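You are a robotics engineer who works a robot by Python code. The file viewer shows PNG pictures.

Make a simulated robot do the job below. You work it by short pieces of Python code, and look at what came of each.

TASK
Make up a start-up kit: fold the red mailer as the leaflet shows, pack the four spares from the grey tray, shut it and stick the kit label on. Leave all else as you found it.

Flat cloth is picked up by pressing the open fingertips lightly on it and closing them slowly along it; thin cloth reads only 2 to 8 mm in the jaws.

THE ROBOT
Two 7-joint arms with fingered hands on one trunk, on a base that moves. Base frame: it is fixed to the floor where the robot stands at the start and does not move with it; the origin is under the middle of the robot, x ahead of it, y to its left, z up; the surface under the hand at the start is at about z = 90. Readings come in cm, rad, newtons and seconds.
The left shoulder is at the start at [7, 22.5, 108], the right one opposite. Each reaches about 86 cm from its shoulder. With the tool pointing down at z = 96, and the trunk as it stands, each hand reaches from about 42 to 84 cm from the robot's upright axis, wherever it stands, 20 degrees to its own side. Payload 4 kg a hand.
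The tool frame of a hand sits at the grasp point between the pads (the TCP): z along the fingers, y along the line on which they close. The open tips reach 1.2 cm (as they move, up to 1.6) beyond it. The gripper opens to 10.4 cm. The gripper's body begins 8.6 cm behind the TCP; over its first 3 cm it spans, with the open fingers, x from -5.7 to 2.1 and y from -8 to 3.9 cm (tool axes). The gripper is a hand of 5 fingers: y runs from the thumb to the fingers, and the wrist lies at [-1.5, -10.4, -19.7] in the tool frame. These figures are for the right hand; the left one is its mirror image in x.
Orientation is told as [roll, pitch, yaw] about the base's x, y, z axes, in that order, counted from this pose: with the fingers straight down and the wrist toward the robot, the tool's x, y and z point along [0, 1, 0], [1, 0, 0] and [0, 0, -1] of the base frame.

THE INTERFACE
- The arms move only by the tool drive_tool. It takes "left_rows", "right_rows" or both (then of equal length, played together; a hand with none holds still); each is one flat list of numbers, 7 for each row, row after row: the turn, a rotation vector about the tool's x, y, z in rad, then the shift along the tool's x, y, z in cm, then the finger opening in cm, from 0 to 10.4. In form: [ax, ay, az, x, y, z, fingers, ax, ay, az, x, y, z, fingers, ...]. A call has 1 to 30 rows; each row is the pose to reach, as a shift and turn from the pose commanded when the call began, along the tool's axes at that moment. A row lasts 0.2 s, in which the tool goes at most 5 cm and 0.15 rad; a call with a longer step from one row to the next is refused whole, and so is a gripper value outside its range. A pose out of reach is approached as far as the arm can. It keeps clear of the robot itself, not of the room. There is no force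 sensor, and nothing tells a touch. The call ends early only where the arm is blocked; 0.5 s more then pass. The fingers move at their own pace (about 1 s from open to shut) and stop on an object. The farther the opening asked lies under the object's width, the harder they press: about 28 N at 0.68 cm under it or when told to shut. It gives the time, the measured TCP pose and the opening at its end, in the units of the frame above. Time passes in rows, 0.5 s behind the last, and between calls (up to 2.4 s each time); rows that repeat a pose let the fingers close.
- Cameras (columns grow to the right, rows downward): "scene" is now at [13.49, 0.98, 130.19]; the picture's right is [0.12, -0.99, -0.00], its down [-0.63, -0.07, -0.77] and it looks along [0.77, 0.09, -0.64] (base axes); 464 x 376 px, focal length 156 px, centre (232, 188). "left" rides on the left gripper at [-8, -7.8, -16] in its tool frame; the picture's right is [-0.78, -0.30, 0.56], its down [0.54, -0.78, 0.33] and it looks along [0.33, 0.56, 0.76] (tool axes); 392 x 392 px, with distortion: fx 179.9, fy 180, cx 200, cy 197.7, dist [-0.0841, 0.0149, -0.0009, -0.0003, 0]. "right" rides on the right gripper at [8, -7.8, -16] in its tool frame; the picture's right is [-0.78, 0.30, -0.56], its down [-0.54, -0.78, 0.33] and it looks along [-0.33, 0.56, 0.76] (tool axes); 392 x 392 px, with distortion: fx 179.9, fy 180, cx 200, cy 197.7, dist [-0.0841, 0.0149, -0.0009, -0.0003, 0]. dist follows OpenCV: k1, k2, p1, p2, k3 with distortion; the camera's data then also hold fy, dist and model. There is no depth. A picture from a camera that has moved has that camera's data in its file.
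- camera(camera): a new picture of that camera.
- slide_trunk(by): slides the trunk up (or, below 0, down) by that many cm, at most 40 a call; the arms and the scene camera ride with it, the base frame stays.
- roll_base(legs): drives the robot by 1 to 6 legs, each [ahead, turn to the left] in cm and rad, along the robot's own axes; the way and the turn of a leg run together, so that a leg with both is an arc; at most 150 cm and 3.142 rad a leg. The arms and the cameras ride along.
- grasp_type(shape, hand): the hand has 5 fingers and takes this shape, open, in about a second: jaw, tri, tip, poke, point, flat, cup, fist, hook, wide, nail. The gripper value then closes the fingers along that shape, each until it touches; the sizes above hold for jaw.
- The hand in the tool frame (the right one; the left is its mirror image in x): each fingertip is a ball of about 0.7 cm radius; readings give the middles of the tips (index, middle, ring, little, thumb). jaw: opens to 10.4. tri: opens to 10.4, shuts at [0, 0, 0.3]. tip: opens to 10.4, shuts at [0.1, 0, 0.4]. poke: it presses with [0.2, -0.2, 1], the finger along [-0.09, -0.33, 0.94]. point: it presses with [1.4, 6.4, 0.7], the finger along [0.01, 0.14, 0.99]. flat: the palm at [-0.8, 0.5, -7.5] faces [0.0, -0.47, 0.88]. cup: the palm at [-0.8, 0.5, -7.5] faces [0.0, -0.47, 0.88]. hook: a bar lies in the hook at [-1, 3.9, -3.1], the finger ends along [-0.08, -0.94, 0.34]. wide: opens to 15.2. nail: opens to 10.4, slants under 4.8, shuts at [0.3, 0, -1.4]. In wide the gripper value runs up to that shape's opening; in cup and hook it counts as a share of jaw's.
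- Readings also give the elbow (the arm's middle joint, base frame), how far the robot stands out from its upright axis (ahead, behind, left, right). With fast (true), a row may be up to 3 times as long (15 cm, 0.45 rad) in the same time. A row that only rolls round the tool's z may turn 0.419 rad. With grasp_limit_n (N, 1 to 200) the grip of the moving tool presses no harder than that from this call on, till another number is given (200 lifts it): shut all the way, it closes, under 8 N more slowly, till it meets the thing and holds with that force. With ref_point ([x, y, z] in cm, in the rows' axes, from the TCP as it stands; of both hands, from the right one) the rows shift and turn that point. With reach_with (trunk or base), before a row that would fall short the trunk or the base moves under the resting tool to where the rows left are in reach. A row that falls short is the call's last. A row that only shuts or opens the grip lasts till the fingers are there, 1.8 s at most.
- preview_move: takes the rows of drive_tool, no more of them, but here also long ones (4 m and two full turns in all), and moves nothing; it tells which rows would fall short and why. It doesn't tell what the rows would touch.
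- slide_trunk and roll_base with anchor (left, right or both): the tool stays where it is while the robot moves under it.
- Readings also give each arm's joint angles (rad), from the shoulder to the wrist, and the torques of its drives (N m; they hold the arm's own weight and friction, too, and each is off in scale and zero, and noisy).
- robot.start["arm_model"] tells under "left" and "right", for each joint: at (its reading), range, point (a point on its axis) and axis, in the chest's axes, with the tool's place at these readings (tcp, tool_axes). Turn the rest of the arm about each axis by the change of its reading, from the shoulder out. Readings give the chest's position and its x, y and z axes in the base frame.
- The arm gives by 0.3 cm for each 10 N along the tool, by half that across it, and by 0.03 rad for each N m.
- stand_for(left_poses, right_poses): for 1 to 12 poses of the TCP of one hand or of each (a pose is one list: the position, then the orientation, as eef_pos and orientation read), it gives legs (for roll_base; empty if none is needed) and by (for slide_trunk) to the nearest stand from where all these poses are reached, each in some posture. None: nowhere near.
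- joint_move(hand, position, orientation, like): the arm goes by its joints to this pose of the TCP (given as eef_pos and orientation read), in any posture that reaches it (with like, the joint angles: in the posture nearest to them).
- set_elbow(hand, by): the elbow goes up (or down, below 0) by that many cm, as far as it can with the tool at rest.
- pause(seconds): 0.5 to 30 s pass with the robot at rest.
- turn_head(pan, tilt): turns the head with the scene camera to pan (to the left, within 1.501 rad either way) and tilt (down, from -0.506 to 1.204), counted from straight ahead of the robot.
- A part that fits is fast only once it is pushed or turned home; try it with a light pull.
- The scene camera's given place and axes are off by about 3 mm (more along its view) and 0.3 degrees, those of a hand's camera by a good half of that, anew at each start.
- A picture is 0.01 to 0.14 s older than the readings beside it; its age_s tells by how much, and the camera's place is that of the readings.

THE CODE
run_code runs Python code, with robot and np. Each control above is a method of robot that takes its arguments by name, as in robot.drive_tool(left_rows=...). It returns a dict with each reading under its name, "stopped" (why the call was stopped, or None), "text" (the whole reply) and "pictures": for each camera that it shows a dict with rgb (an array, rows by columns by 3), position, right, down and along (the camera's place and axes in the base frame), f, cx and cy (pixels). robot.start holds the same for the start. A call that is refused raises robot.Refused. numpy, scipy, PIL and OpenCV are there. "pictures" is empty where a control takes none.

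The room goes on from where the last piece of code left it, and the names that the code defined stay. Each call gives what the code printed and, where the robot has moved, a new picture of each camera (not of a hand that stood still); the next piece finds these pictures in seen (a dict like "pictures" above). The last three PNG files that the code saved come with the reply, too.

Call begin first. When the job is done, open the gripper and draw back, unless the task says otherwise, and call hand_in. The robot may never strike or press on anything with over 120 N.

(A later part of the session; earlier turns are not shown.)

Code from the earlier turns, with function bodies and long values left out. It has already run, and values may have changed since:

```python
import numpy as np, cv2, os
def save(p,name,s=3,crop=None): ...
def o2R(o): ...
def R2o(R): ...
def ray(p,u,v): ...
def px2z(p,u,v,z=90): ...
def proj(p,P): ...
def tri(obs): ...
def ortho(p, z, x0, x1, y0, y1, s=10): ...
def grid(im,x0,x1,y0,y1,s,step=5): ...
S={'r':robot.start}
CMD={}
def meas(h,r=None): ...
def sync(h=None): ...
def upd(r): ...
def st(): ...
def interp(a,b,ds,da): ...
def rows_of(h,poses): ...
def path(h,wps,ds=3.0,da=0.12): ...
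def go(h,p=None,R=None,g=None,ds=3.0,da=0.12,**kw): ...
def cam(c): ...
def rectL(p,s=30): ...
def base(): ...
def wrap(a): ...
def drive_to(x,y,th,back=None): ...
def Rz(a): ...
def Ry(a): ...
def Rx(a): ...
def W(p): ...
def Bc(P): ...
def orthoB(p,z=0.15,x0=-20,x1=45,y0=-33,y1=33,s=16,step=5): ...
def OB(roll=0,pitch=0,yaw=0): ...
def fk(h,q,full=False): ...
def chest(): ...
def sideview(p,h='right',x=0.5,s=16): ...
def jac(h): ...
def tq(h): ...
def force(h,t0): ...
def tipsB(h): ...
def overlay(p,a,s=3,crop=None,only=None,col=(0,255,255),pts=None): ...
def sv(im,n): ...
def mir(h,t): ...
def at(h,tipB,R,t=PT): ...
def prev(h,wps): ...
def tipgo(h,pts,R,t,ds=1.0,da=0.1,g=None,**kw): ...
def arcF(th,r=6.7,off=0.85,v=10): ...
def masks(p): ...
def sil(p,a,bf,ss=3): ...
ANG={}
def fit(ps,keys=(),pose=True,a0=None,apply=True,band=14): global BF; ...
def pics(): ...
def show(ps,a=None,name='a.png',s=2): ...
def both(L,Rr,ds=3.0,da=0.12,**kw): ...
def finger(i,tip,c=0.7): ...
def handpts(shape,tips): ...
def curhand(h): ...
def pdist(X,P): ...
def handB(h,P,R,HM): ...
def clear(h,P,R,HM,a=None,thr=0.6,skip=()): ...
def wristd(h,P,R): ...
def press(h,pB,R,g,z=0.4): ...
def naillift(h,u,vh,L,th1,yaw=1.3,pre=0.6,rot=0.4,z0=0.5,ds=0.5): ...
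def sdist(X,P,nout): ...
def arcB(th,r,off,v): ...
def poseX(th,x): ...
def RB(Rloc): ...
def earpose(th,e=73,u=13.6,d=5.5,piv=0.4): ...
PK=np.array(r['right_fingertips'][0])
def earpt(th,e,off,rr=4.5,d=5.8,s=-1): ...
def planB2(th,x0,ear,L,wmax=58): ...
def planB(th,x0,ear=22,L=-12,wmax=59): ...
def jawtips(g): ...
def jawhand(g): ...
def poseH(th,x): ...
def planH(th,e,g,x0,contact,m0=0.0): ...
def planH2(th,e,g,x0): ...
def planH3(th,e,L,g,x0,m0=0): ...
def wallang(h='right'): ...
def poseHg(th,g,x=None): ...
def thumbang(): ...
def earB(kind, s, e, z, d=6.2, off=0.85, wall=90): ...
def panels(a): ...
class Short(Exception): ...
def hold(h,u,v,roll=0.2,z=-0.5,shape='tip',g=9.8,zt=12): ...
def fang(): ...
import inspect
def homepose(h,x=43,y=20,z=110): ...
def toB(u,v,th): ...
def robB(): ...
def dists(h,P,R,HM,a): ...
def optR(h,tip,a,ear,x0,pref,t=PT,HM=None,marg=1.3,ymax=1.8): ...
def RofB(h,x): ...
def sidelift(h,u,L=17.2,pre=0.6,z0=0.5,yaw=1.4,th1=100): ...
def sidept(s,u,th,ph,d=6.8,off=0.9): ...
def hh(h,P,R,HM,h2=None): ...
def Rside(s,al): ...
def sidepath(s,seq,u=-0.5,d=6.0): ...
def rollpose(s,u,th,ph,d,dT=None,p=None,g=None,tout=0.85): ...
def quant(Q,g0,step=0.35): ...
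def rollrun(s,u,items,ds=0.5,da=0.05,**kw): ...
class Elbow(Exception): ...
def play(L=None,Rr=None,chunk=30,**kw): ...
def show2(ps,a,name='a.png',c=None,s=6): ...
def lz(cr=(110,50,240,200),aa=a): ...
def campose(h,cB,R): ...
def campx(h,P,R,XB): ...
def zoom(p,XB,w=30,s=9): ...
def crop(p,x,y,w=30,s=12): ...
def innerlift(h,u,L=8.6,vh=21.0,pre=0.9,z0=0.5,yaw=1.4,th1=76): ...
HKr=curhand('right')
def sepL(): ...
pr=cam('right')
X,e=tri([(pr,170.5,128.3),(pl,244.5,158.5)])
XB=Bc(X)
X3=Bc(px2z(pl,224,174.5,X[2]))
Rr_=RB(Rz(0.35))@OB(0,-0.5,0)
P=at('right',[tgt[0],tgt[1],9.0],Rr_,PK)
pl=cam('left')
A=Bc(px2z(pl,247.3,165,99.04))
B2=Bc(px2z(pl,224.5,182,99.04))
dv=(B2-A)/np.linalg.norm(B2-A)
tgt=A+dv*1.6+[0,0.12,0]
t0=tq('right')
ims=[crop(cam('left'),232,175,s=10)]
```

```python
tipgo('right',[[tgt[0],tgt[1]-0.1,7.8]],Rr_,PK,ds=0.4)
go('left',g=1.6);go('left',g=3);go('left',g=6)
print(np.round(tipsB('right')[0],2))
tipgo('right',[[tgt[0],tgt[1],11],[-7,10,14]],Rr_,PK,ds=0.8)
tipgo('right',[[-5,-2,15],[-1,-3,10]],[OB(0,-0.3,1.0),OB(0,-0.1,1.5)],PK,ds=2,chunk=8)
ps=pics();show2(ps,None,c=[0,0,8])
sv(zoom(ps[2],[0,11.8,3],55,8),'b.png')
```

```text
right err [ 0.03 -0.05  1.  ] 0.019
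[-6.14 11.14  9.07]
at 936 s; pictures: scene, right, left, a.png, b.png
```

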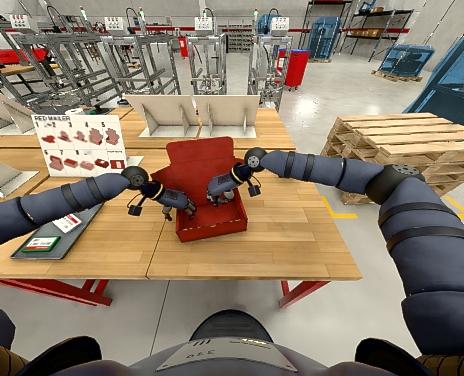

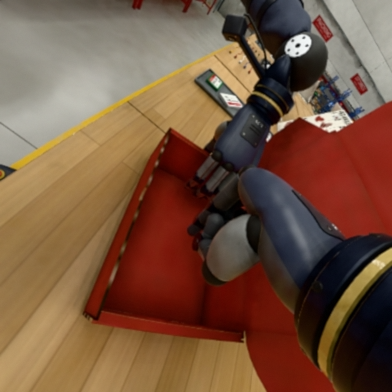

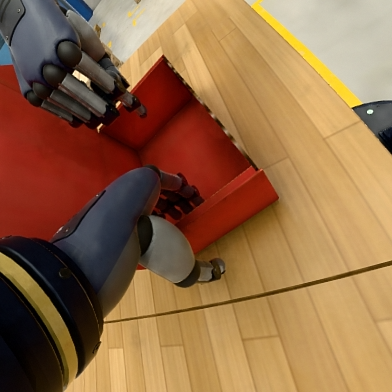

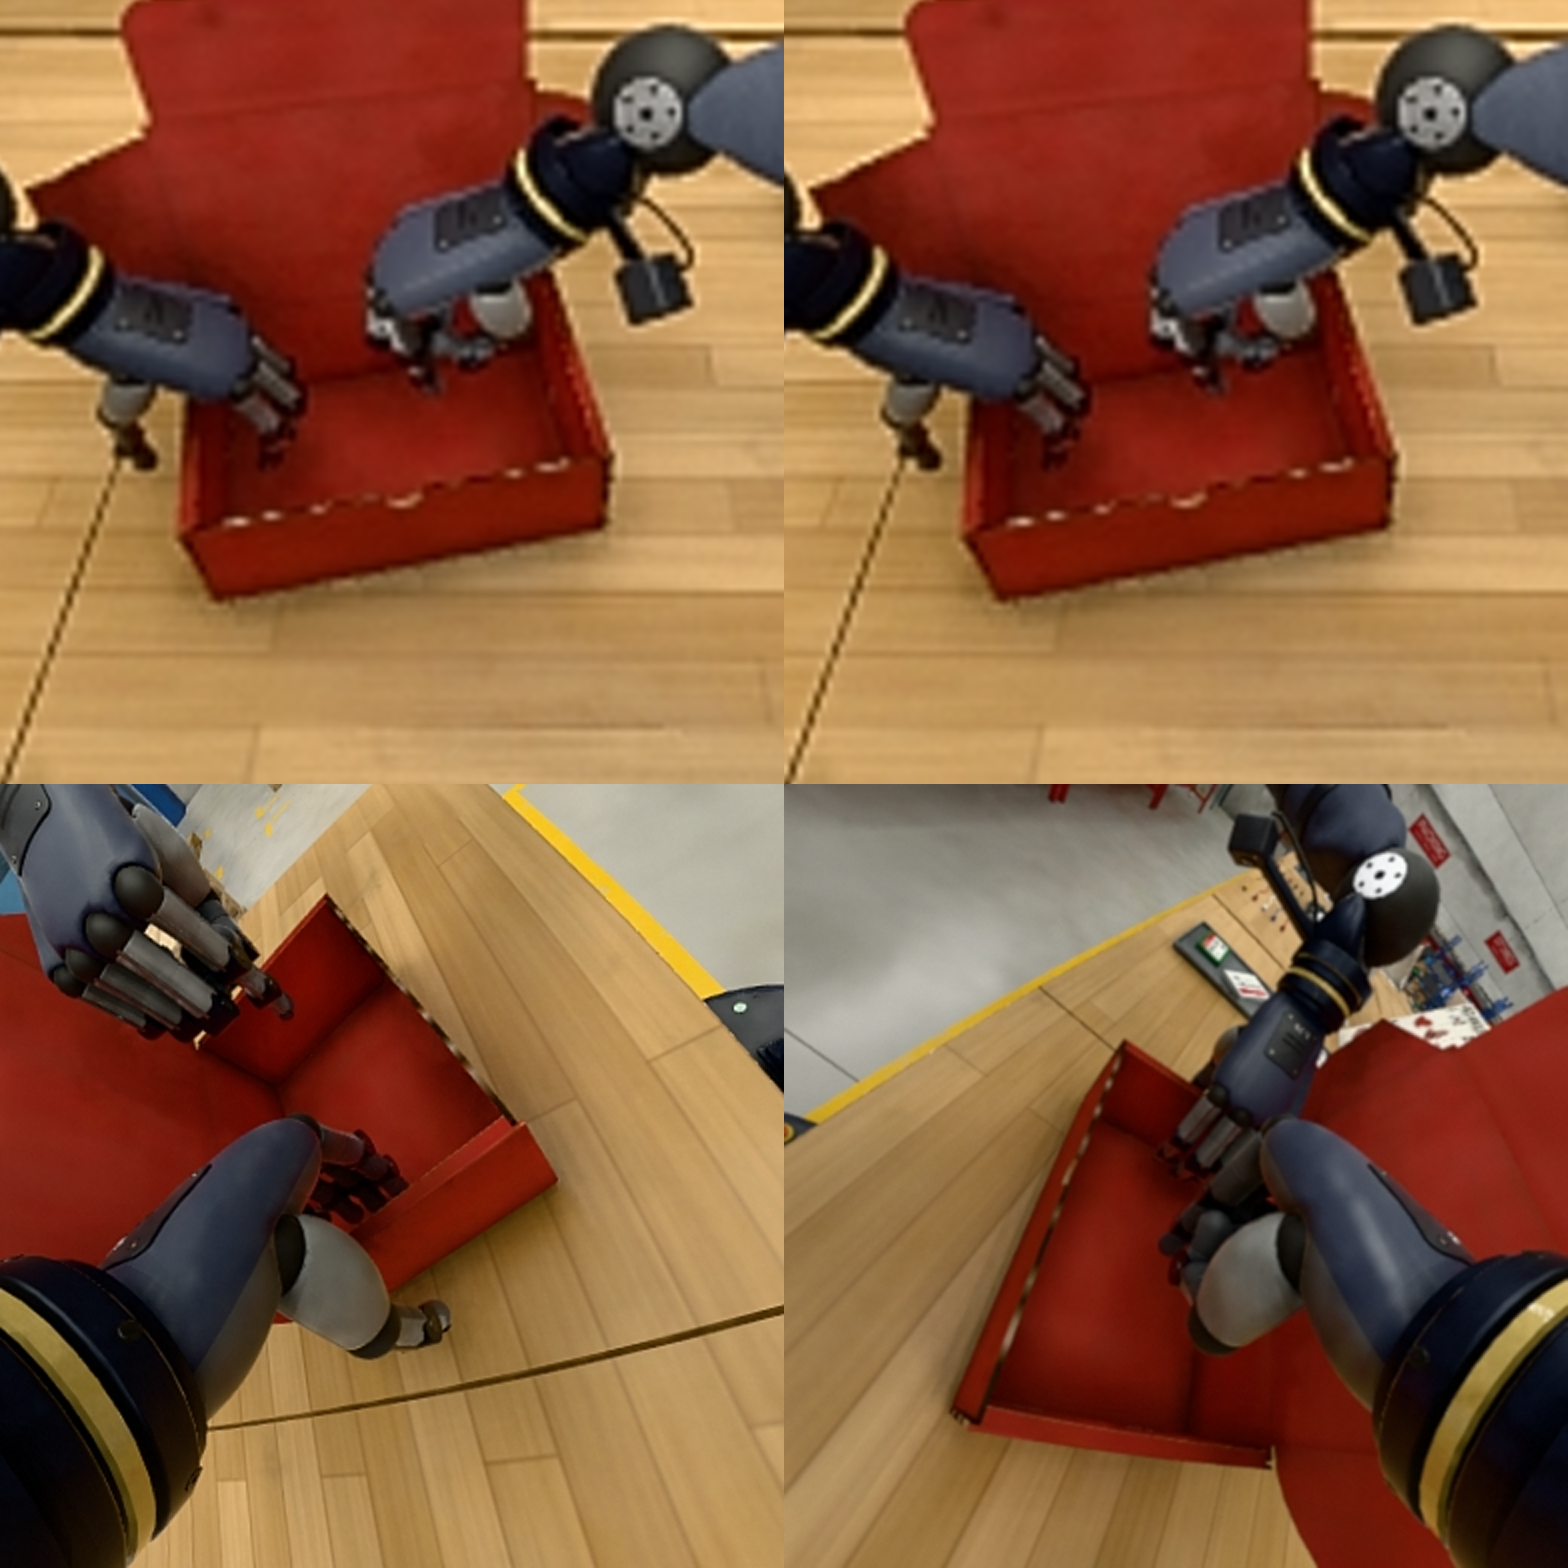

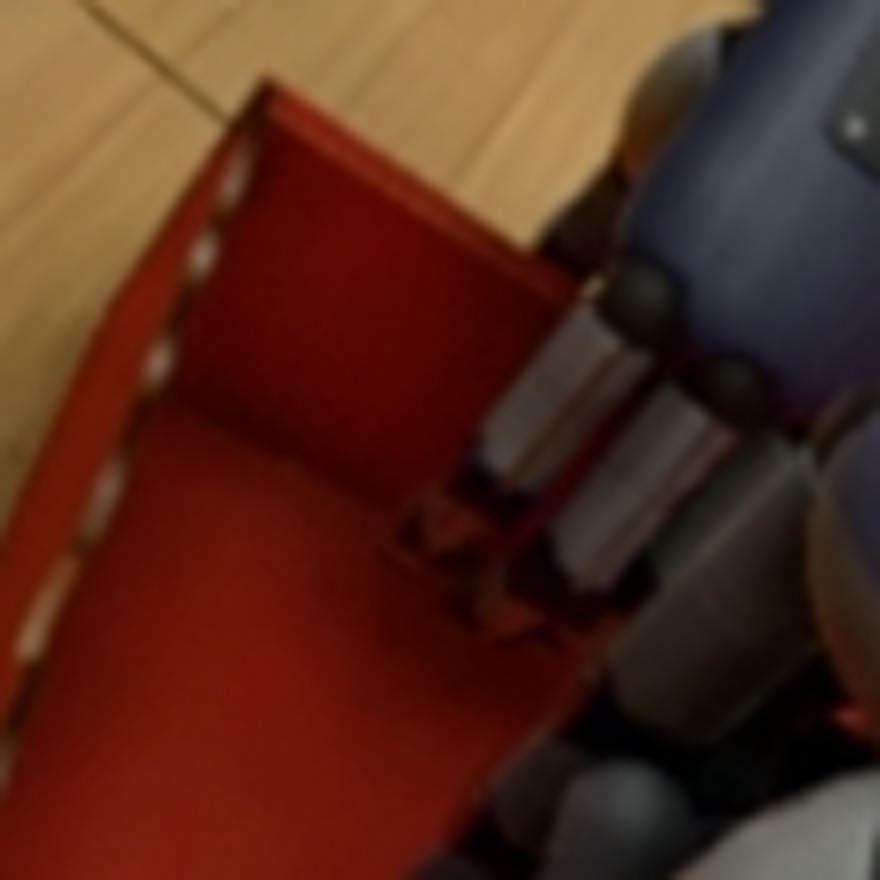

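```python
ANG.update({'Sl':90,'Il':180,'EFl':90,'EBl':90})
both([(CMD['left'][0]+[0,0,12],None),(W([-8,24,20]),OB(0,-0.15,-1.0))],[(CMD['right'][0]+[-1,0,7],None),(W([-9,-20,20]),OB(0,-0.1,1.0))],ds=2)
upd(robot.grasp_type(shape='jaw',hand='right'));sync()
both([(None,None,9)],[(None,None,9)])
ps=pics();fit(ps,keys=('B','L'));show2(ps,ANG,s=5)
both([homepose('left',45,22,114)],[homepose('right',43,20,114)]);st()
```

```text
fit [62.34 18.6  90.  ] 0.0 {'F': 91, 'EBr': 90, 'B': 88, 'L': 0, 'EFr': 90, 'EFl': 90, 'EBl': 90, 'Ir': 180, 'Sr': 90, 'Il': 180, 'Sl': 90} cost 965
left [60.92, 32.94, 113.88] [-0.005, -0.151, -1.009] w 8.86 jaw q [1.478, 1.351, -1.206, 2.208, 1.665, -1.009, 0.082] el [39.17, 70.38, 124.43]
right [50.17, -7.97, 113.93] [0.001, -0.151, 0.589] w 9.0 jaw q [1.852, 1.37, -1.595, 2.295, 1.655, -0.934, 0.175] el [15.93, -35.88, 126.84]
t 945.0 base [12.38, 20.6, -0.207] chest [12.34, 20.88, 124.44]
at 945 s; pictures: scene, right, left, a.png
```

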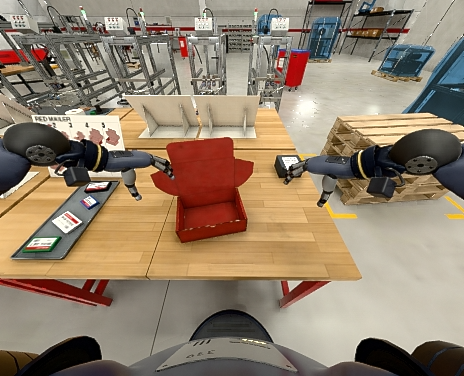

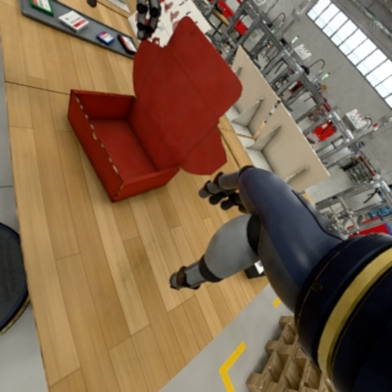

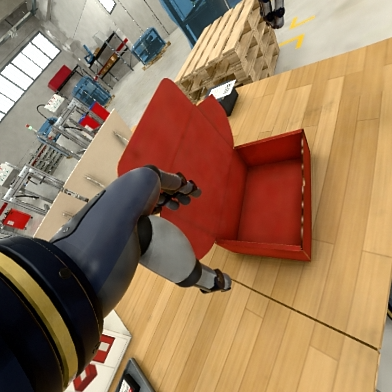

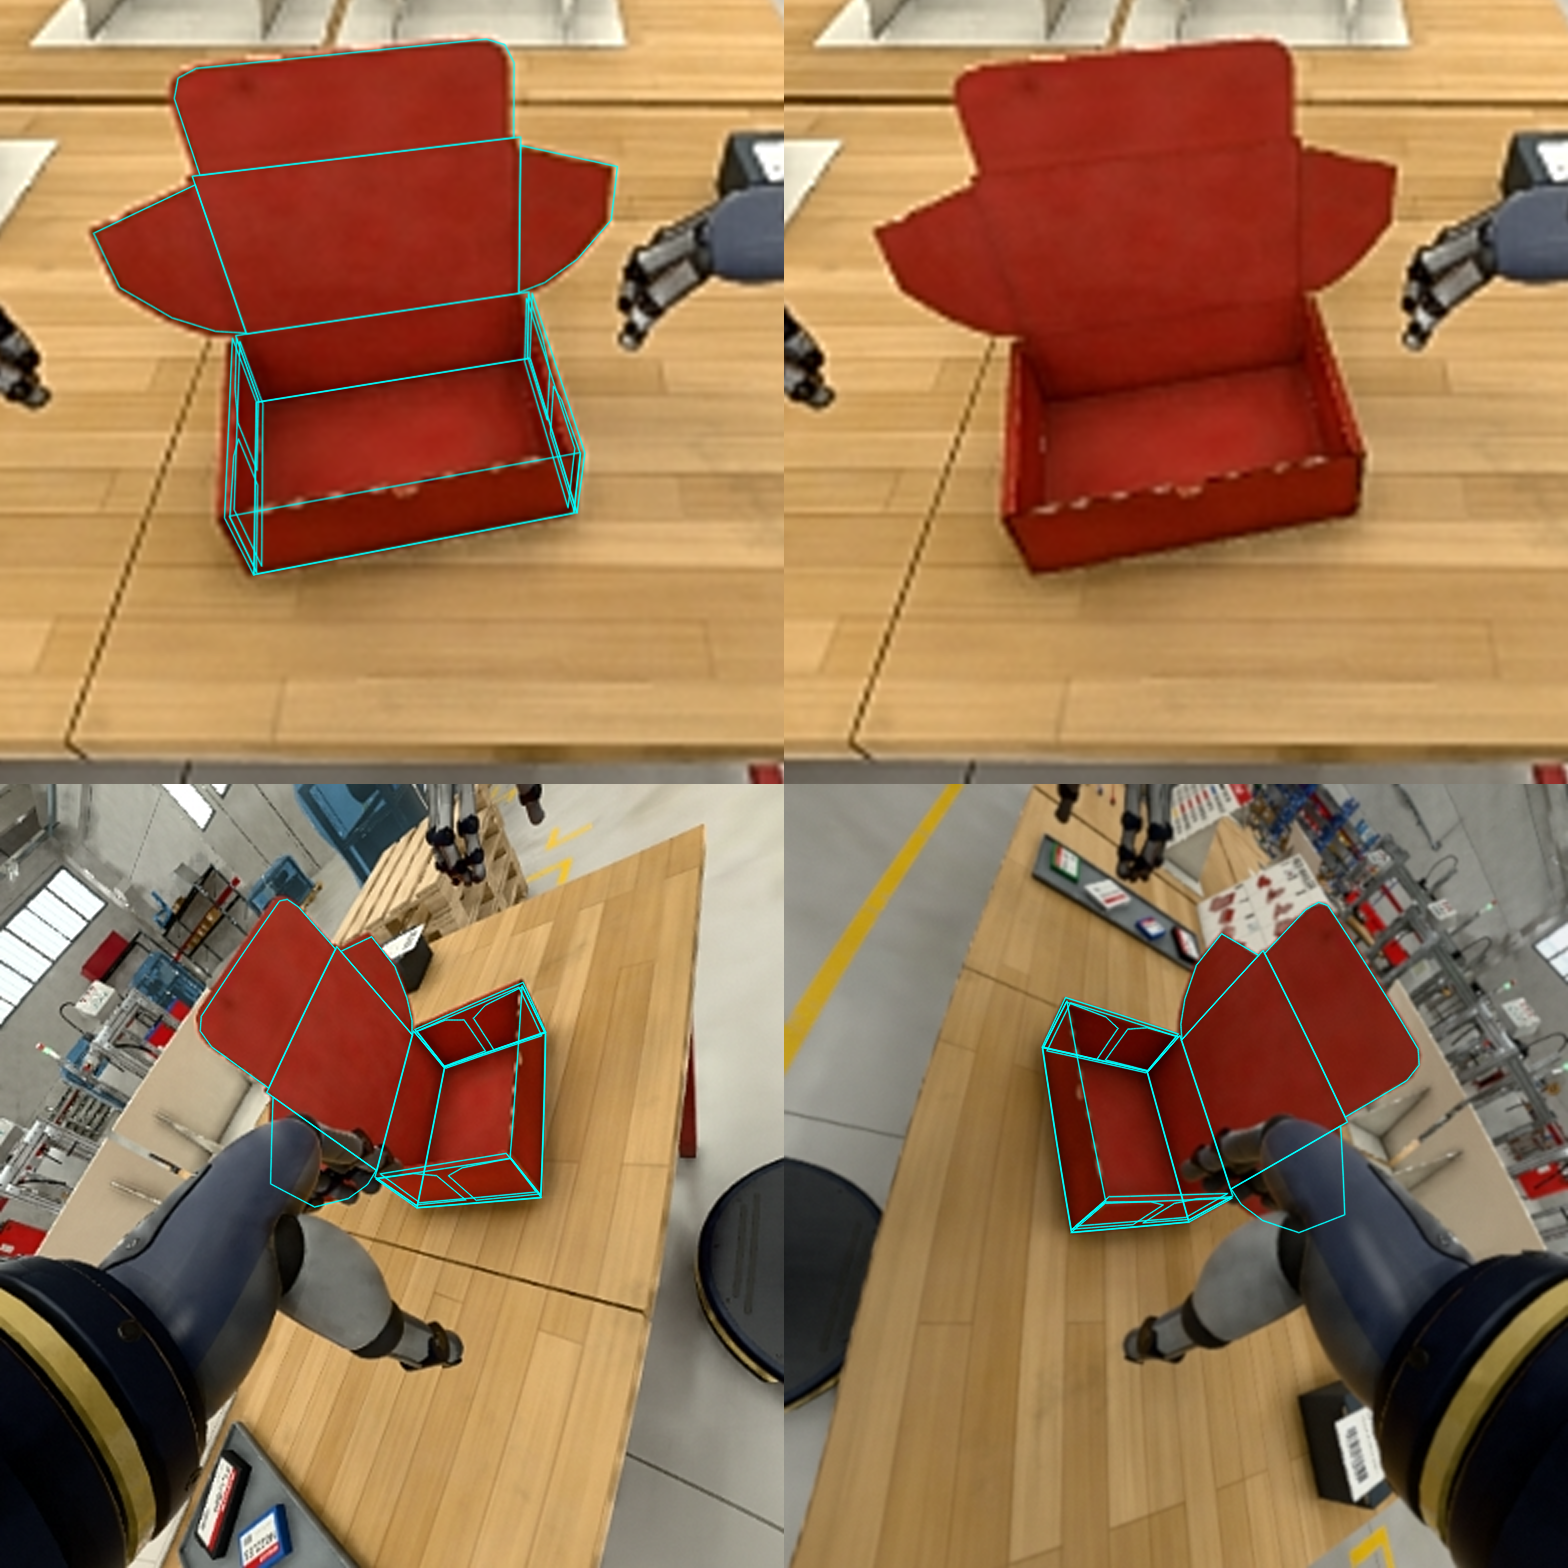

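```python
upd(robot.roll_base(legs=[[-13,0]]));sync()
drive_to(6,48.5,-0.2)
upd(robot.roll_base(legs=[[10,0]]));sync();st()
upd(robot.turn_head(pan=0.45,tilt=0.75))
go('left',np.array([62,52,116.]),o2R([0,-0.15,-0.3]))
ps=pics();sv(cv2.resize(ps[0]['rgb'],None,fx=3,fy=3,interpolation=cv2.INTER_CUBIC),'a.png')
```

```text
left [64.51, 58.37, 113.82] [-0.006, -0.147, -1.003] w 8.86 jaw q [1.475, 1.351, -1.204, 2.208, 1.662, -1.007, 0.082] el [42.2, 95.84, 124.35]
right [53.98, 17.45, 113.76] [0.003, -0.149, 0.593] w 9.0 jaw q [1.848, 1.372, -1.592, 2.297, 1.655, -0.934, 0.175] el [19.63, -10.33, 126.89]
t 958.6 base [15.94, 46.05, -0.201] chest [15.97, 46.1, 124.55]
at 962 s; pictures: scene, right, left, a.png
```

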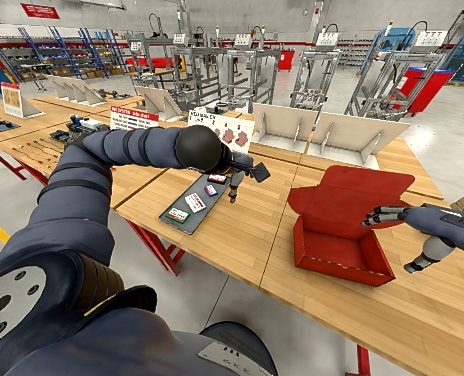

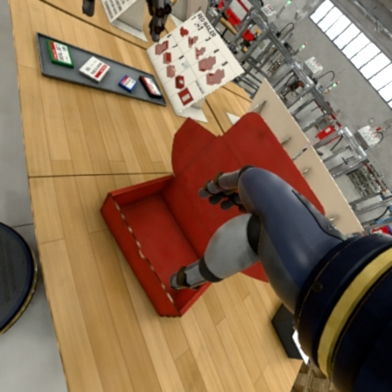

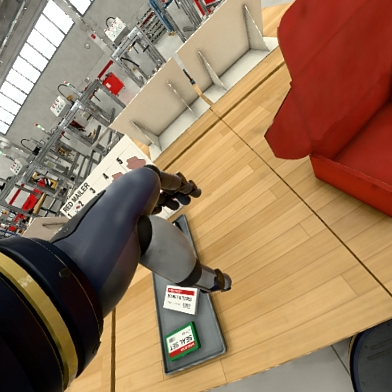

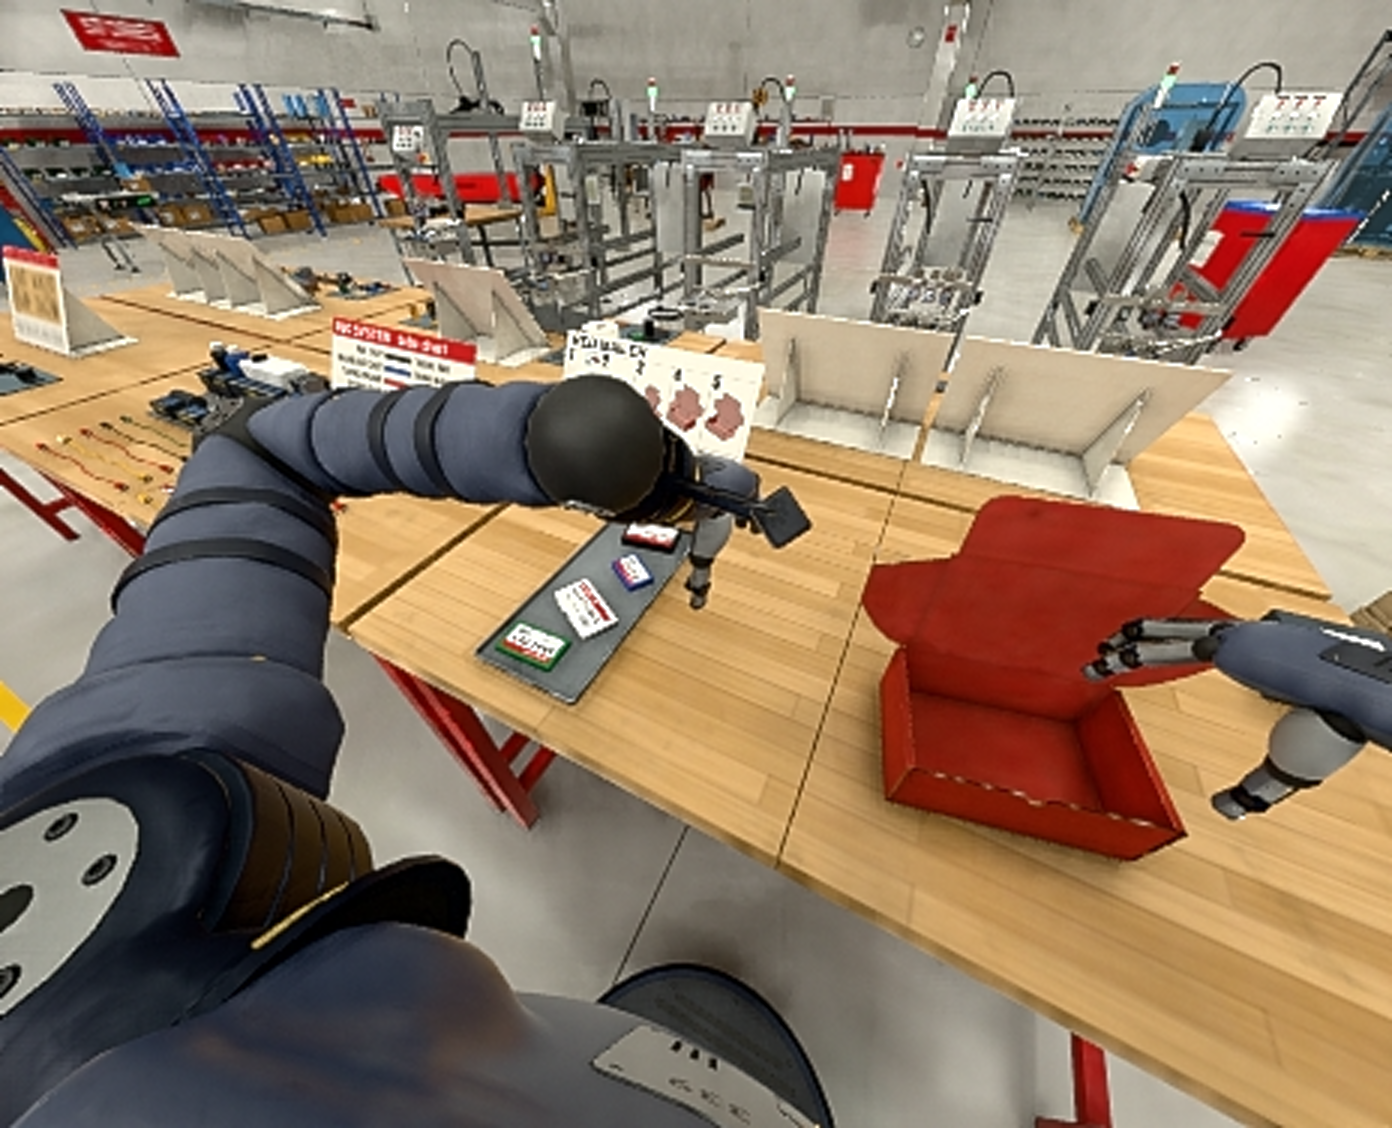

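```python
pS=ps[0];pR=ps[2]
cen=[px2z(pS,x/3,y/3,92.3) for x,y in [(533,641),(585,606),(632,570),(650,534)]];print(np.round(cen,1))
def views(P,R): return [campx('left',P,R,Bc(c)).tolist() for c in cen]
for P,o in [([66,86,106],[0,0.2,-0.7]),([80,80,106],[0,0.2,-0.7]),([68,84,104],[0,0.1,-1.0]),([82,78,104],[0,0.1,-1.0])]:
    print(P,o,wristd('left',np.array(P,float),o2R(o)),views(np.array(P,float),o2R(o)))
```

```text
[[63.3 80.1 92.3]
 [71.3 75.6 92.3]
 [80.7 71.3 92.3]
 [90.5 71.3 92.3]]
[66, 86, 106] [0, 0.2, -0.7] 42.8 [[268.9, 204.1, 31.6], [233.3, 168.2, 34.7], [200.2, 140.4, 40.4], [167.4, 135.7, 46.7]]
[80, 80, 106] [0, 0.2, -0.7] 52.4 [[367.1, 284.7, 32.2], [306.1, 226.1, 31.0], [254.1, 182.8, 32.8], [207.2, 171.3, 36.7]]
[68, 84, 104] [0, 0.1, -1.0] 45.2 [[273.6, 215.1, 29.3], [226.4, 188.7, 32.7], [187.4, 171.3, 38.9], [154.8, 175.4, 45.3]]
[82, 78, 104] [0, 0.1, -1.0] 55.0 [[420.3, 279.0, 29.7], [321.7, 228.1, 28.6], [251.5, 197.3, 30.7], [200.8, 198.6, 34.8]]
at 962 s; pictures: none, as the robot has not moved
```

```python
go('left',np.array([68,84,116.]),o2R([0,0.1,-0.7]),chunk=8)
go('left',np.array([71,86,100.]),o2R([0,0.15,-0.7]),chunk=4);pA=cam('left');print(S['r']['left_elbow'])
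go('left',np.array([85,82,100.]),o2R([0,0.15,-0.85]),chunk=4);pB=cam('left');print(S['r']['left_elbow'])
sv(cv2.resize(pA['rgb'][100:340,160:392],None,fx=5,fy=5,interpolation=cv2.INTER_CUBIC),'a.png')
sv(cv2.resize(pB['rgb'][100:340,160:392],None,fx=5,fy=5,interpolation=cv2.INTER_CUBIC),'b.png')
```

```text
[35.79, 98.48, 124.44]
[50.21, 90.3, 121.13]
at 969 s; pictures: scene, left, a.png, b.png
```

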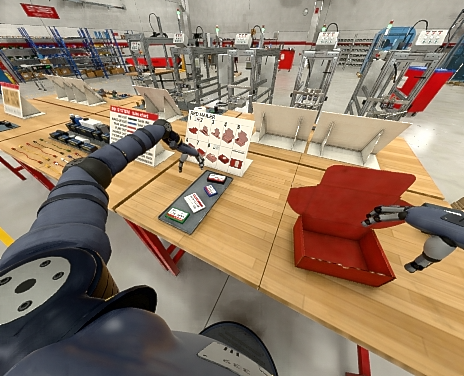

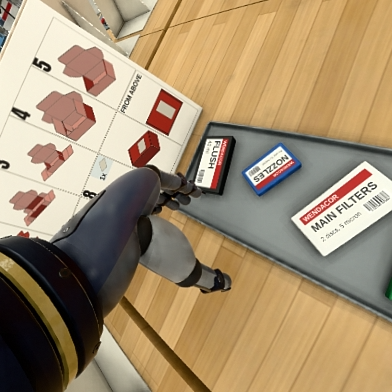

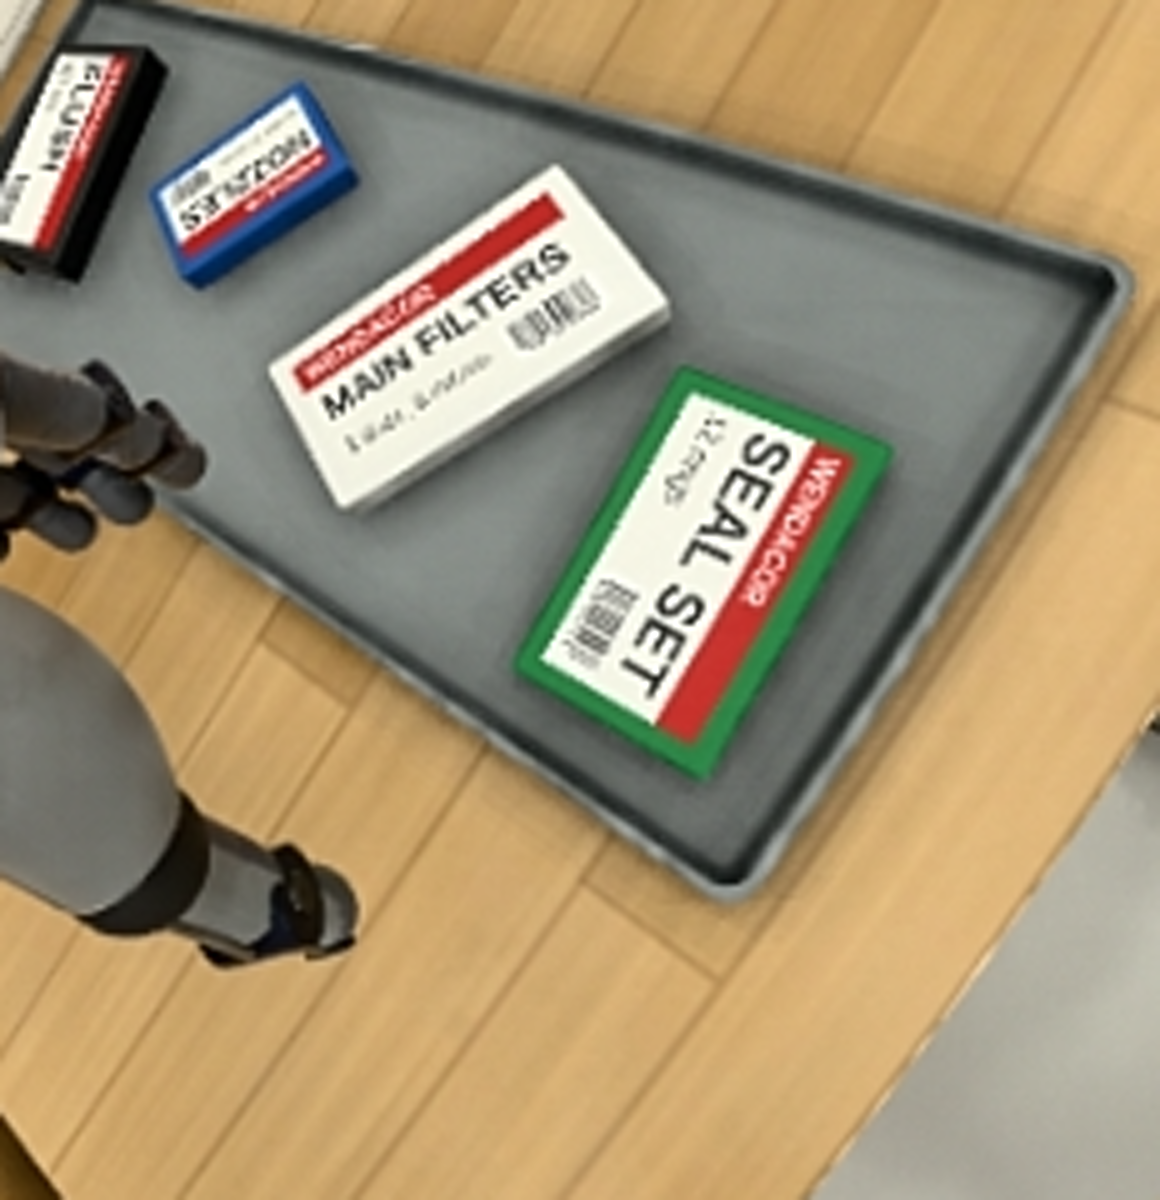

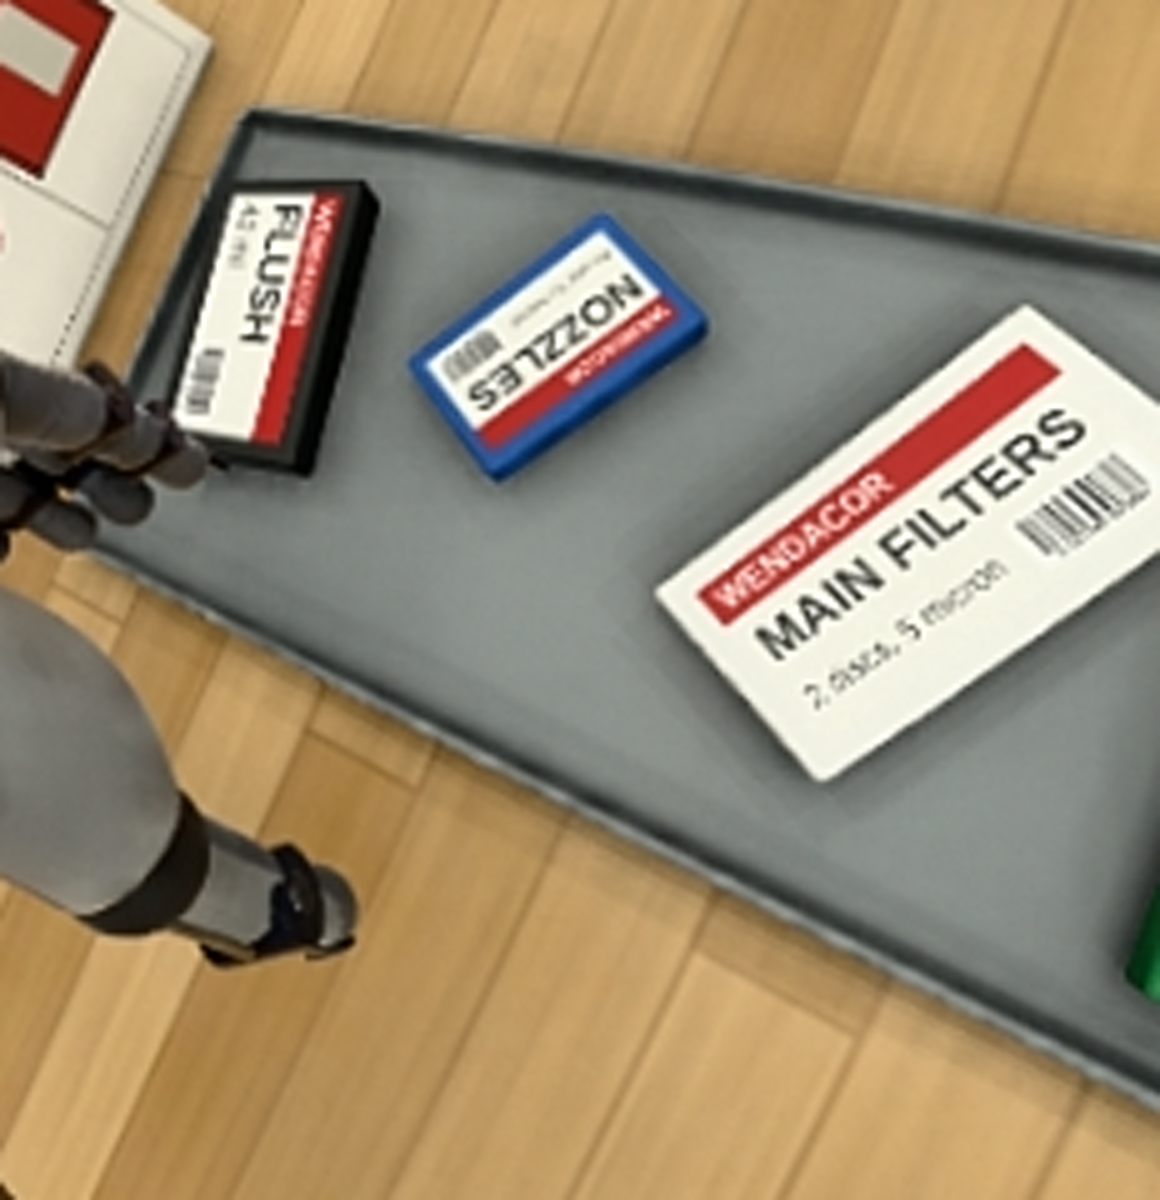

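```python
def f5(x,y): return (160+(x+.5)/5-.5,100+(y+.5)/5-.5)
def T2(a,b):
    X,e=tri([(pA,*f5(*a)),(pB,*f5(*b))]);return np.round(X,2),round(e[0],2)
print('white',T2((270,368),(655,592)),T2((557,165),(1027,303)),T2((342,508),(820,782)),T2((548,190),(1025,342)))
print('blue',T2((150,190),(410,360)),T2((302,82),(603,212)),T2((180,247),(478,432)),T2((322,150),(664,294)))
print('black',T2((148,46),(365,180)),T2((126,57),(342,194)),T2((50,250),(278,445)),T2((60,54),(233,196)))
print('bottoms blue',T2((198,290),(497,484)),T2((358,180),(709,325)),'black',T2((80,282),(311,477)),T2((167,68),(380,205)))
print('tray',T2((88,0),(248,108)))
sv(np.hstack([cv2.resize(ps[1]['rgb'][275:375,140:240],None,fx=8,fy=8,interpolation=cv2.INTER_CUBIC),cv2.resize(pB['rgb'][75:175,110:210],None,fx=8,fy=8,interpolation=cv2.INTER_CUBIC)]),'a.png')
```

```text
white (array([77.67, 77.94, 91.76]), 0.01) (array([70.55, 69.69, 91.86]), 0.04) (array([73.35, 81.67, 91.83]), 0.01) (array([70.53, 70.64, 91.96]), 0.01)
blue (array([85.54, 72.28, 92.02]), 0.04) (array([80.69, 67.32, 91.82]), 0.04) (array([83.02, 74.35, 92.09]), 0.07) (array([78.68, 69.95, 92.01]), 0.1)
black (array([88.15, 66.36, 92.48]), 0.02) (array([88.63, 67.12, 92.93]), 0.05) (array([89.22, 75.49, 92.32]), 0.03) (array([93.18, 66.7 , 92.42]), 0.01)
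bottoms blue (array([82.53, 75.49, 90.79]), 0.01) (array([77.52, 70.38, 90.95]), 0.12) black (array([88.64, 76.08, 90.65]), 0.03) (array([88.12, 66.46, 91.04]), 0.03)
tray (array([93.92, 63.04, 91.67]), 0.34)
at 969 s; pictures: a.png
```

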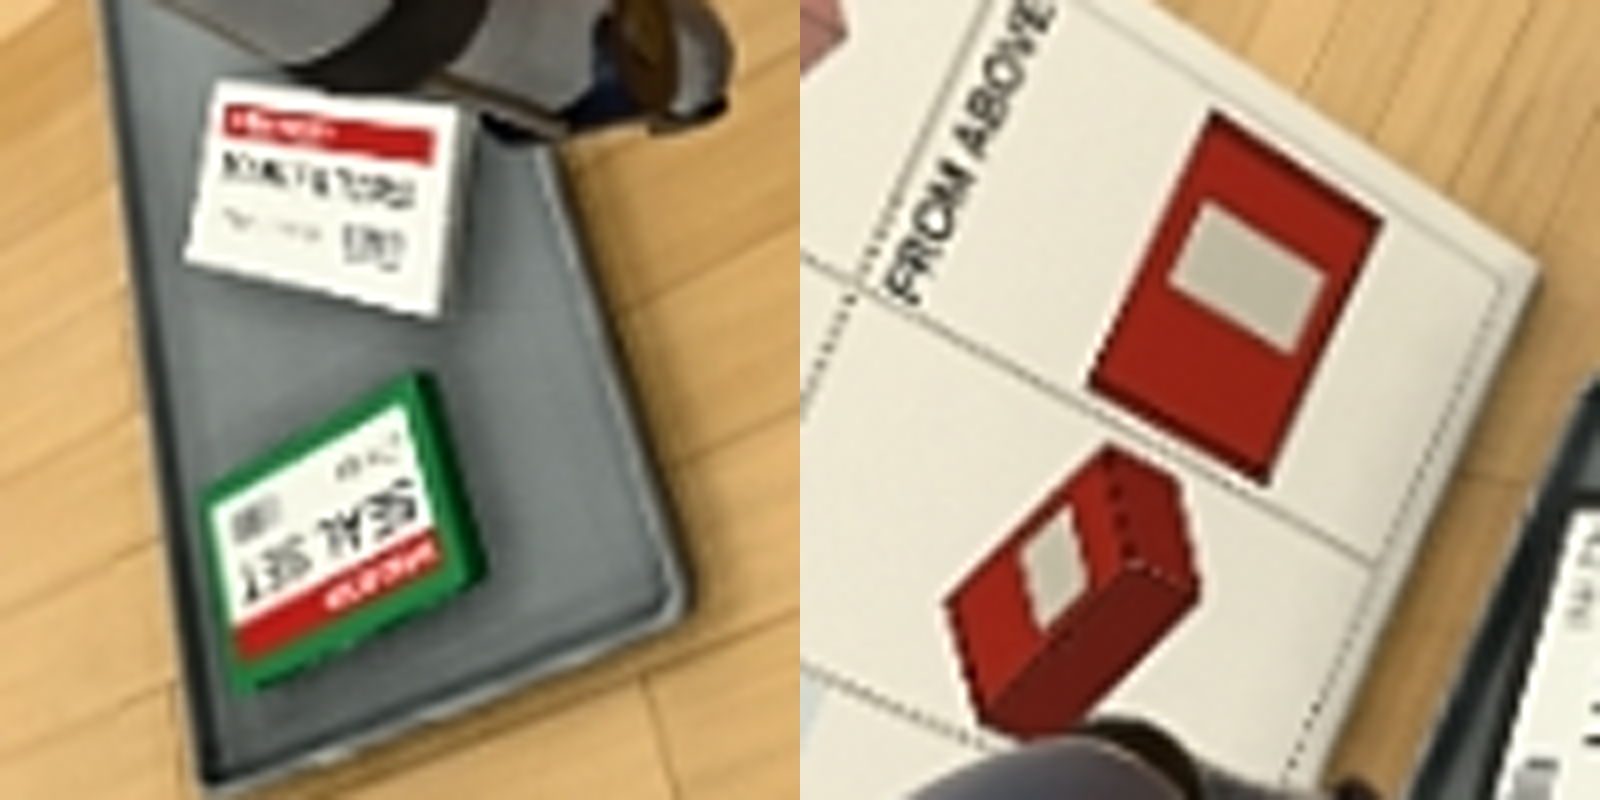

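```python
def f8(x,y): return (140+(x+.5)/8-.5,275+(y+.5)/8-.5)
for a,b in [((695,391),(405,403)),((852,460),(440,560)),((690,744),(243,660)),((541,660),(218,512))]:
    X,e=tri([(pA,*f5(*a)),(ps[1],*f8(*b))]);print(np.round(X,2),round(e[0],2))
def rect(p,pts,z):
    C=np.array([px2z(p,*f5(*q),z) for q in pts]);c=C.mean(0)
    e1=(C[1]-C[0]+C[2]-C[3])/2;e2=(C[3]-C[0]+C[2]-C[1])/2
    L1,L2=np.linalg.norm(e1),np.linalg.norm(e2)
    if L1<L2: e1,e2,L1,L2=e2,e1,L2,L1
    yaw=np.arctan2(e1[1],e1[0])+np.pi/2;yaw=(yaw+np.pi/2)%np.pi-np.pi/2
    return dict(c=c,L=round(L1,2),Wd=round(L2,2),yaw=round(yaw,3),top=z,sq=round(float(e1@e2/L1/L2),3))
PK4={'white':rect(pA,[(270,368),(557,165),(668,300),(342,508)],91.85),
 'blue':rect(pB,[(410,360),(603,212),(700,310),(492,470)],92.0),
 'black':rect(pB,[(222,183),(365,180),(298,460),(168,441)],92.45)}
for z in (92.0,92.5): print(rect(pA,[(678,366),(890,443),(708,778),(516,667)],z))
print(PK4)
for n,q in [('tray',(1135,265)),('tray',(735,903)),('tray',(88,0))]: print(n,px2z(pA,*f5(*q),91.5))
print(px2z(pB,*f5(248,108),91.5),px2z(pB,*f5(130,385),91.5),px2z(pB,*f5(100,560),91.5))
```

```text
[64.88 75.67 91.64] 0.0
[60.9  76.51 91.65] 0.03
[62.22 84.5  91.5 ] 0.02
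[66.26 83.89 91.39] 0.09
{'c': array([63.50140973, 80.14111201, 92.        ]), 'L': np.float64(9.19), 'Wd': np.float64(5.28), 'yaw': np.float64(-0.146), 'top': 92.0, 'sq': 0.005}
{'c': array([63.4635569 , 80.20688994, 92.5       ]), 'L': np.float64(9.01), 'Wd': np.float64(5.18), 'yaw': np.float64(-0.146), 'top': 92.5, 'sq': 0.005}
{'white': {'c': array([71.9453393 , 75.69177059, 91.85      ]), 'L': np.float64(10.89), 'Wd': np.float64(5.65), 'yaw': np.float64(-0.707), 'top': 91.85, 'sq': -0.002}, 'blue': {'c': array([81.58049967, 71.29612699, 92.        ]), 'L': np.float64(6.92), 'Wd': np.float64(4.26), 'yaw': np.float64(-0.769), 'top': 92.0, 'sq': -0.009}, 'black': {'c': array([90.90387097, 71.05178572, 92.45      ]), 'L': np.float64(9.61), 'Wd': np.float64(5.32), 'yaw': np.float64(0.013), 'top': 92.45, 'sq': 0.032}}
tray [56.49054813 70.3675014  91.5       ]
tray [60.06077688 87.66783932 91.5       ]
tray [93.96292791 63.33291978 91.5       ]
[94.12507291 62.52021589 91.5       ] [96.3416794  73.72804534 91.5       ] [95.72121549 80.30438205 91.5       ]
at 969 s; pictures: none, as the robot has not moved
```

```python
PK4['green']=rect(pA,[(678,366),(890,443),(708,778),(516,667)],91.58)
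def packpts(k,z=None):
    d=PK4[k];e=np.array([np.cos(d['yaw']),np.sin(d['yaw']),0]);f=np.array([-e[1],e[0],0]);c=d['c']
    return np.array([c+e*a*d['Wd']/2+f*b*d['L']/2 for a,b in((1,1),(1,-1),(-1,-1),(-1,1))])
def drawp(p,polys,s=3):
    im=cv2.resize(p['rgb'],None,fx=s,fy=s,interpolation=cv2.INTER_CUBIC)
    for Pq in polys:
        uv=(proj(p,Pq)+.5)*s-.5;cv2.polylines(im,[np.round(uv*8).astype(np.int32)],True,(0,255,255),1,cv2.LINE_AA,3)
    return im
def hover(k,dz=3.0,extra=1.5):
    d=PK4[k];Rg=o2R([0,0,d['yaw']]);c=d['c']
    go('left',np.array([c[0],c[1],104.]),Rg,d['Wd']+extra,chunk=10)
    go('left',np.array([c[0],c[1],d['top']+dz]),ds=2,chunk=10)
    P,R=meas('left');T=P+np.array(S['r']['left_fingertips'])@R.T
    print('tips',np.round(T[[0,1,4]],2).tolist(),'elbow',S['r']['left_elbow'])
    return cam('left')
go('left',np.array([78,80,105.]))
upd(robot.grasp_type(shape='tri',hand='left'));sync('left')
p=hover('white');sv(drawp(p,[packpts(k) for k in PK4]),'a.png')
```

```text
tips [[74.36, 72.25, 94.54], [75.52, 73.61, 94.55], [68.33, 78.58, 94.73]] elbow [38.32, 97.83, 122.65]
at 974 s; pictures: scene, left, a.png
```

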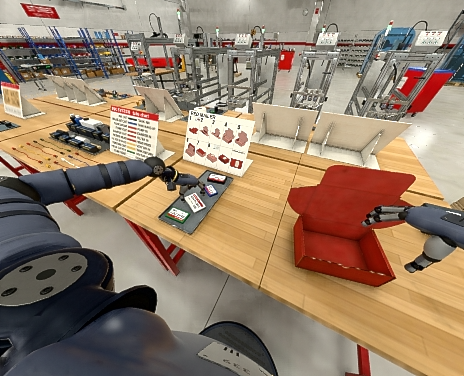

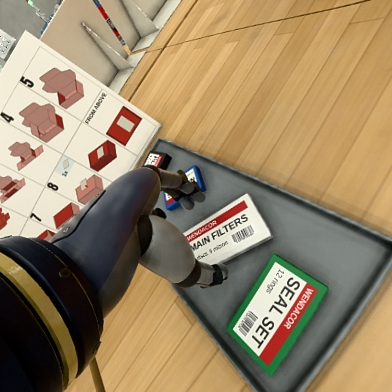

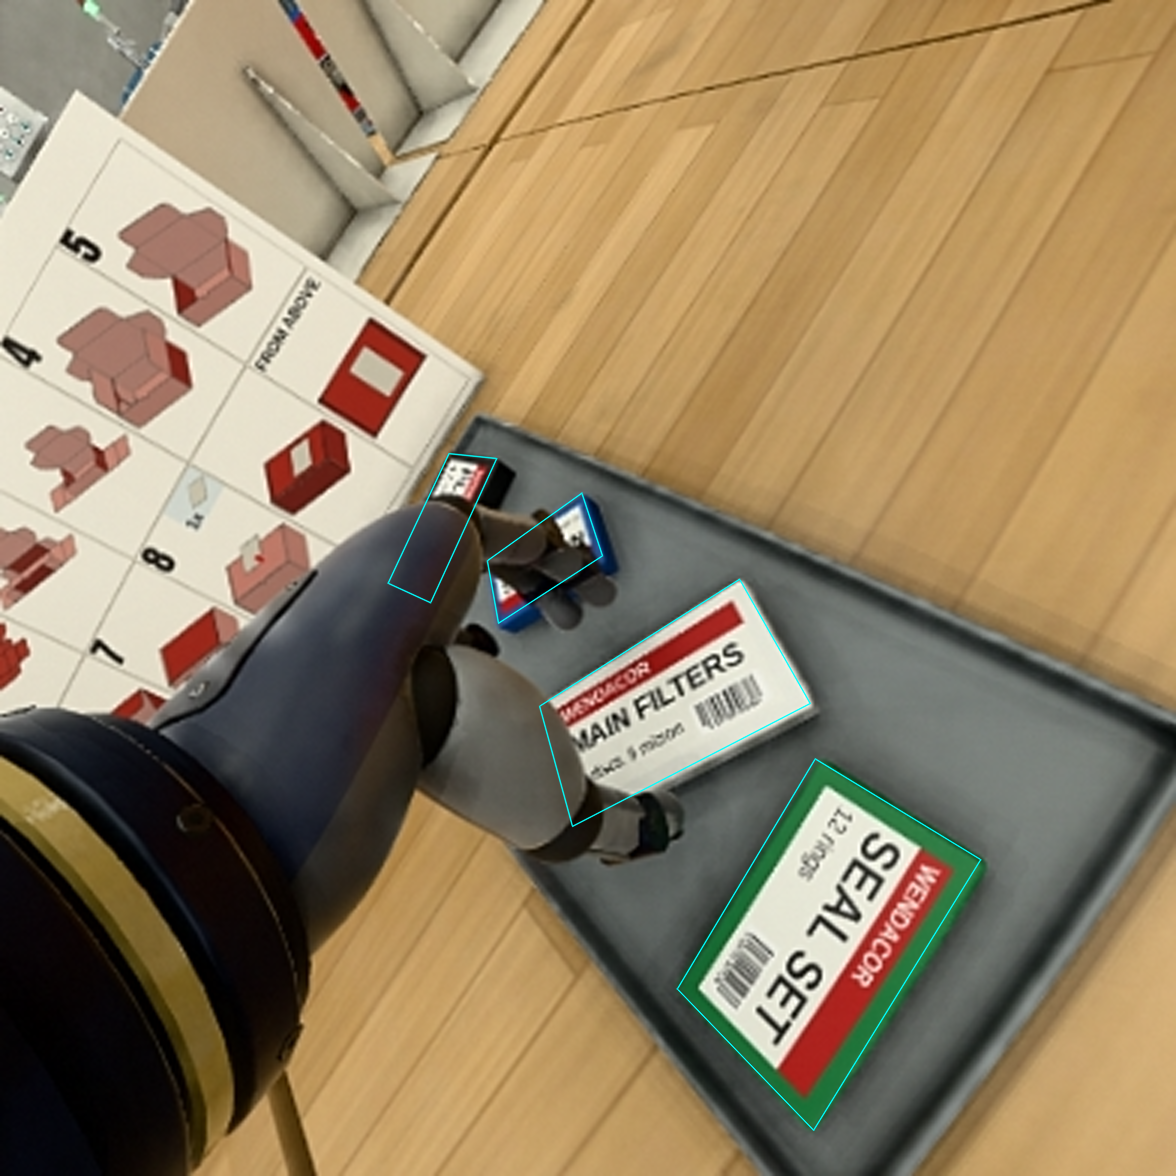

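```python
def tipsW(h):
    P,R=meas(h);return P+np.array(S['r'][h+'_fingertips'])@R.T
def grab(k,zs=(92.2,91.8,91.5),lim=10):
    d=PK4[k];c=d['c'];t0=tq('left')
    for z in zs:
        go('left',np.array([c[0],c[1],z]),ds=0.8);F=force('left',t0)
        print(z,np.round(tipsW('left')[[0,1,4],2],2),np.round(F,1))
        if F[2]>5: break
    P,R=CMD['left'][:2]
    play([[P,R,0.0]]*3,None,grasp_limit_n=lim)
    print('w',S['r']['left_width'],np.round(tipsW('left')[[0,1,4]],2).tolist())
    zg=meas('left')[0][2]
    go('left',P+[0,0,2.5],ds=0.8);go('left',P+[0,0,7],ds=2)
    print('w',S['r']['left_width'],'zg',zg);return zg
zg=grab('white')
```

```text
92.2 [91.77 91.78 91.96] [ 3.3 -1.1 -2. ]
91.8 [91.36 91.37 91.55] [ 1.2 -0.5 -0.6]
91.5 [91.33 91.34 91.52] [ 1.1 -0.4 -0.7]
w 5.25 [[73.55, 72.93, 91.33], [74.85, 74.2, 91.4], [68.99, 78.08, 91.52]]
w 3.78 zg 91.82
at 981 s; pictures: scene, left
```

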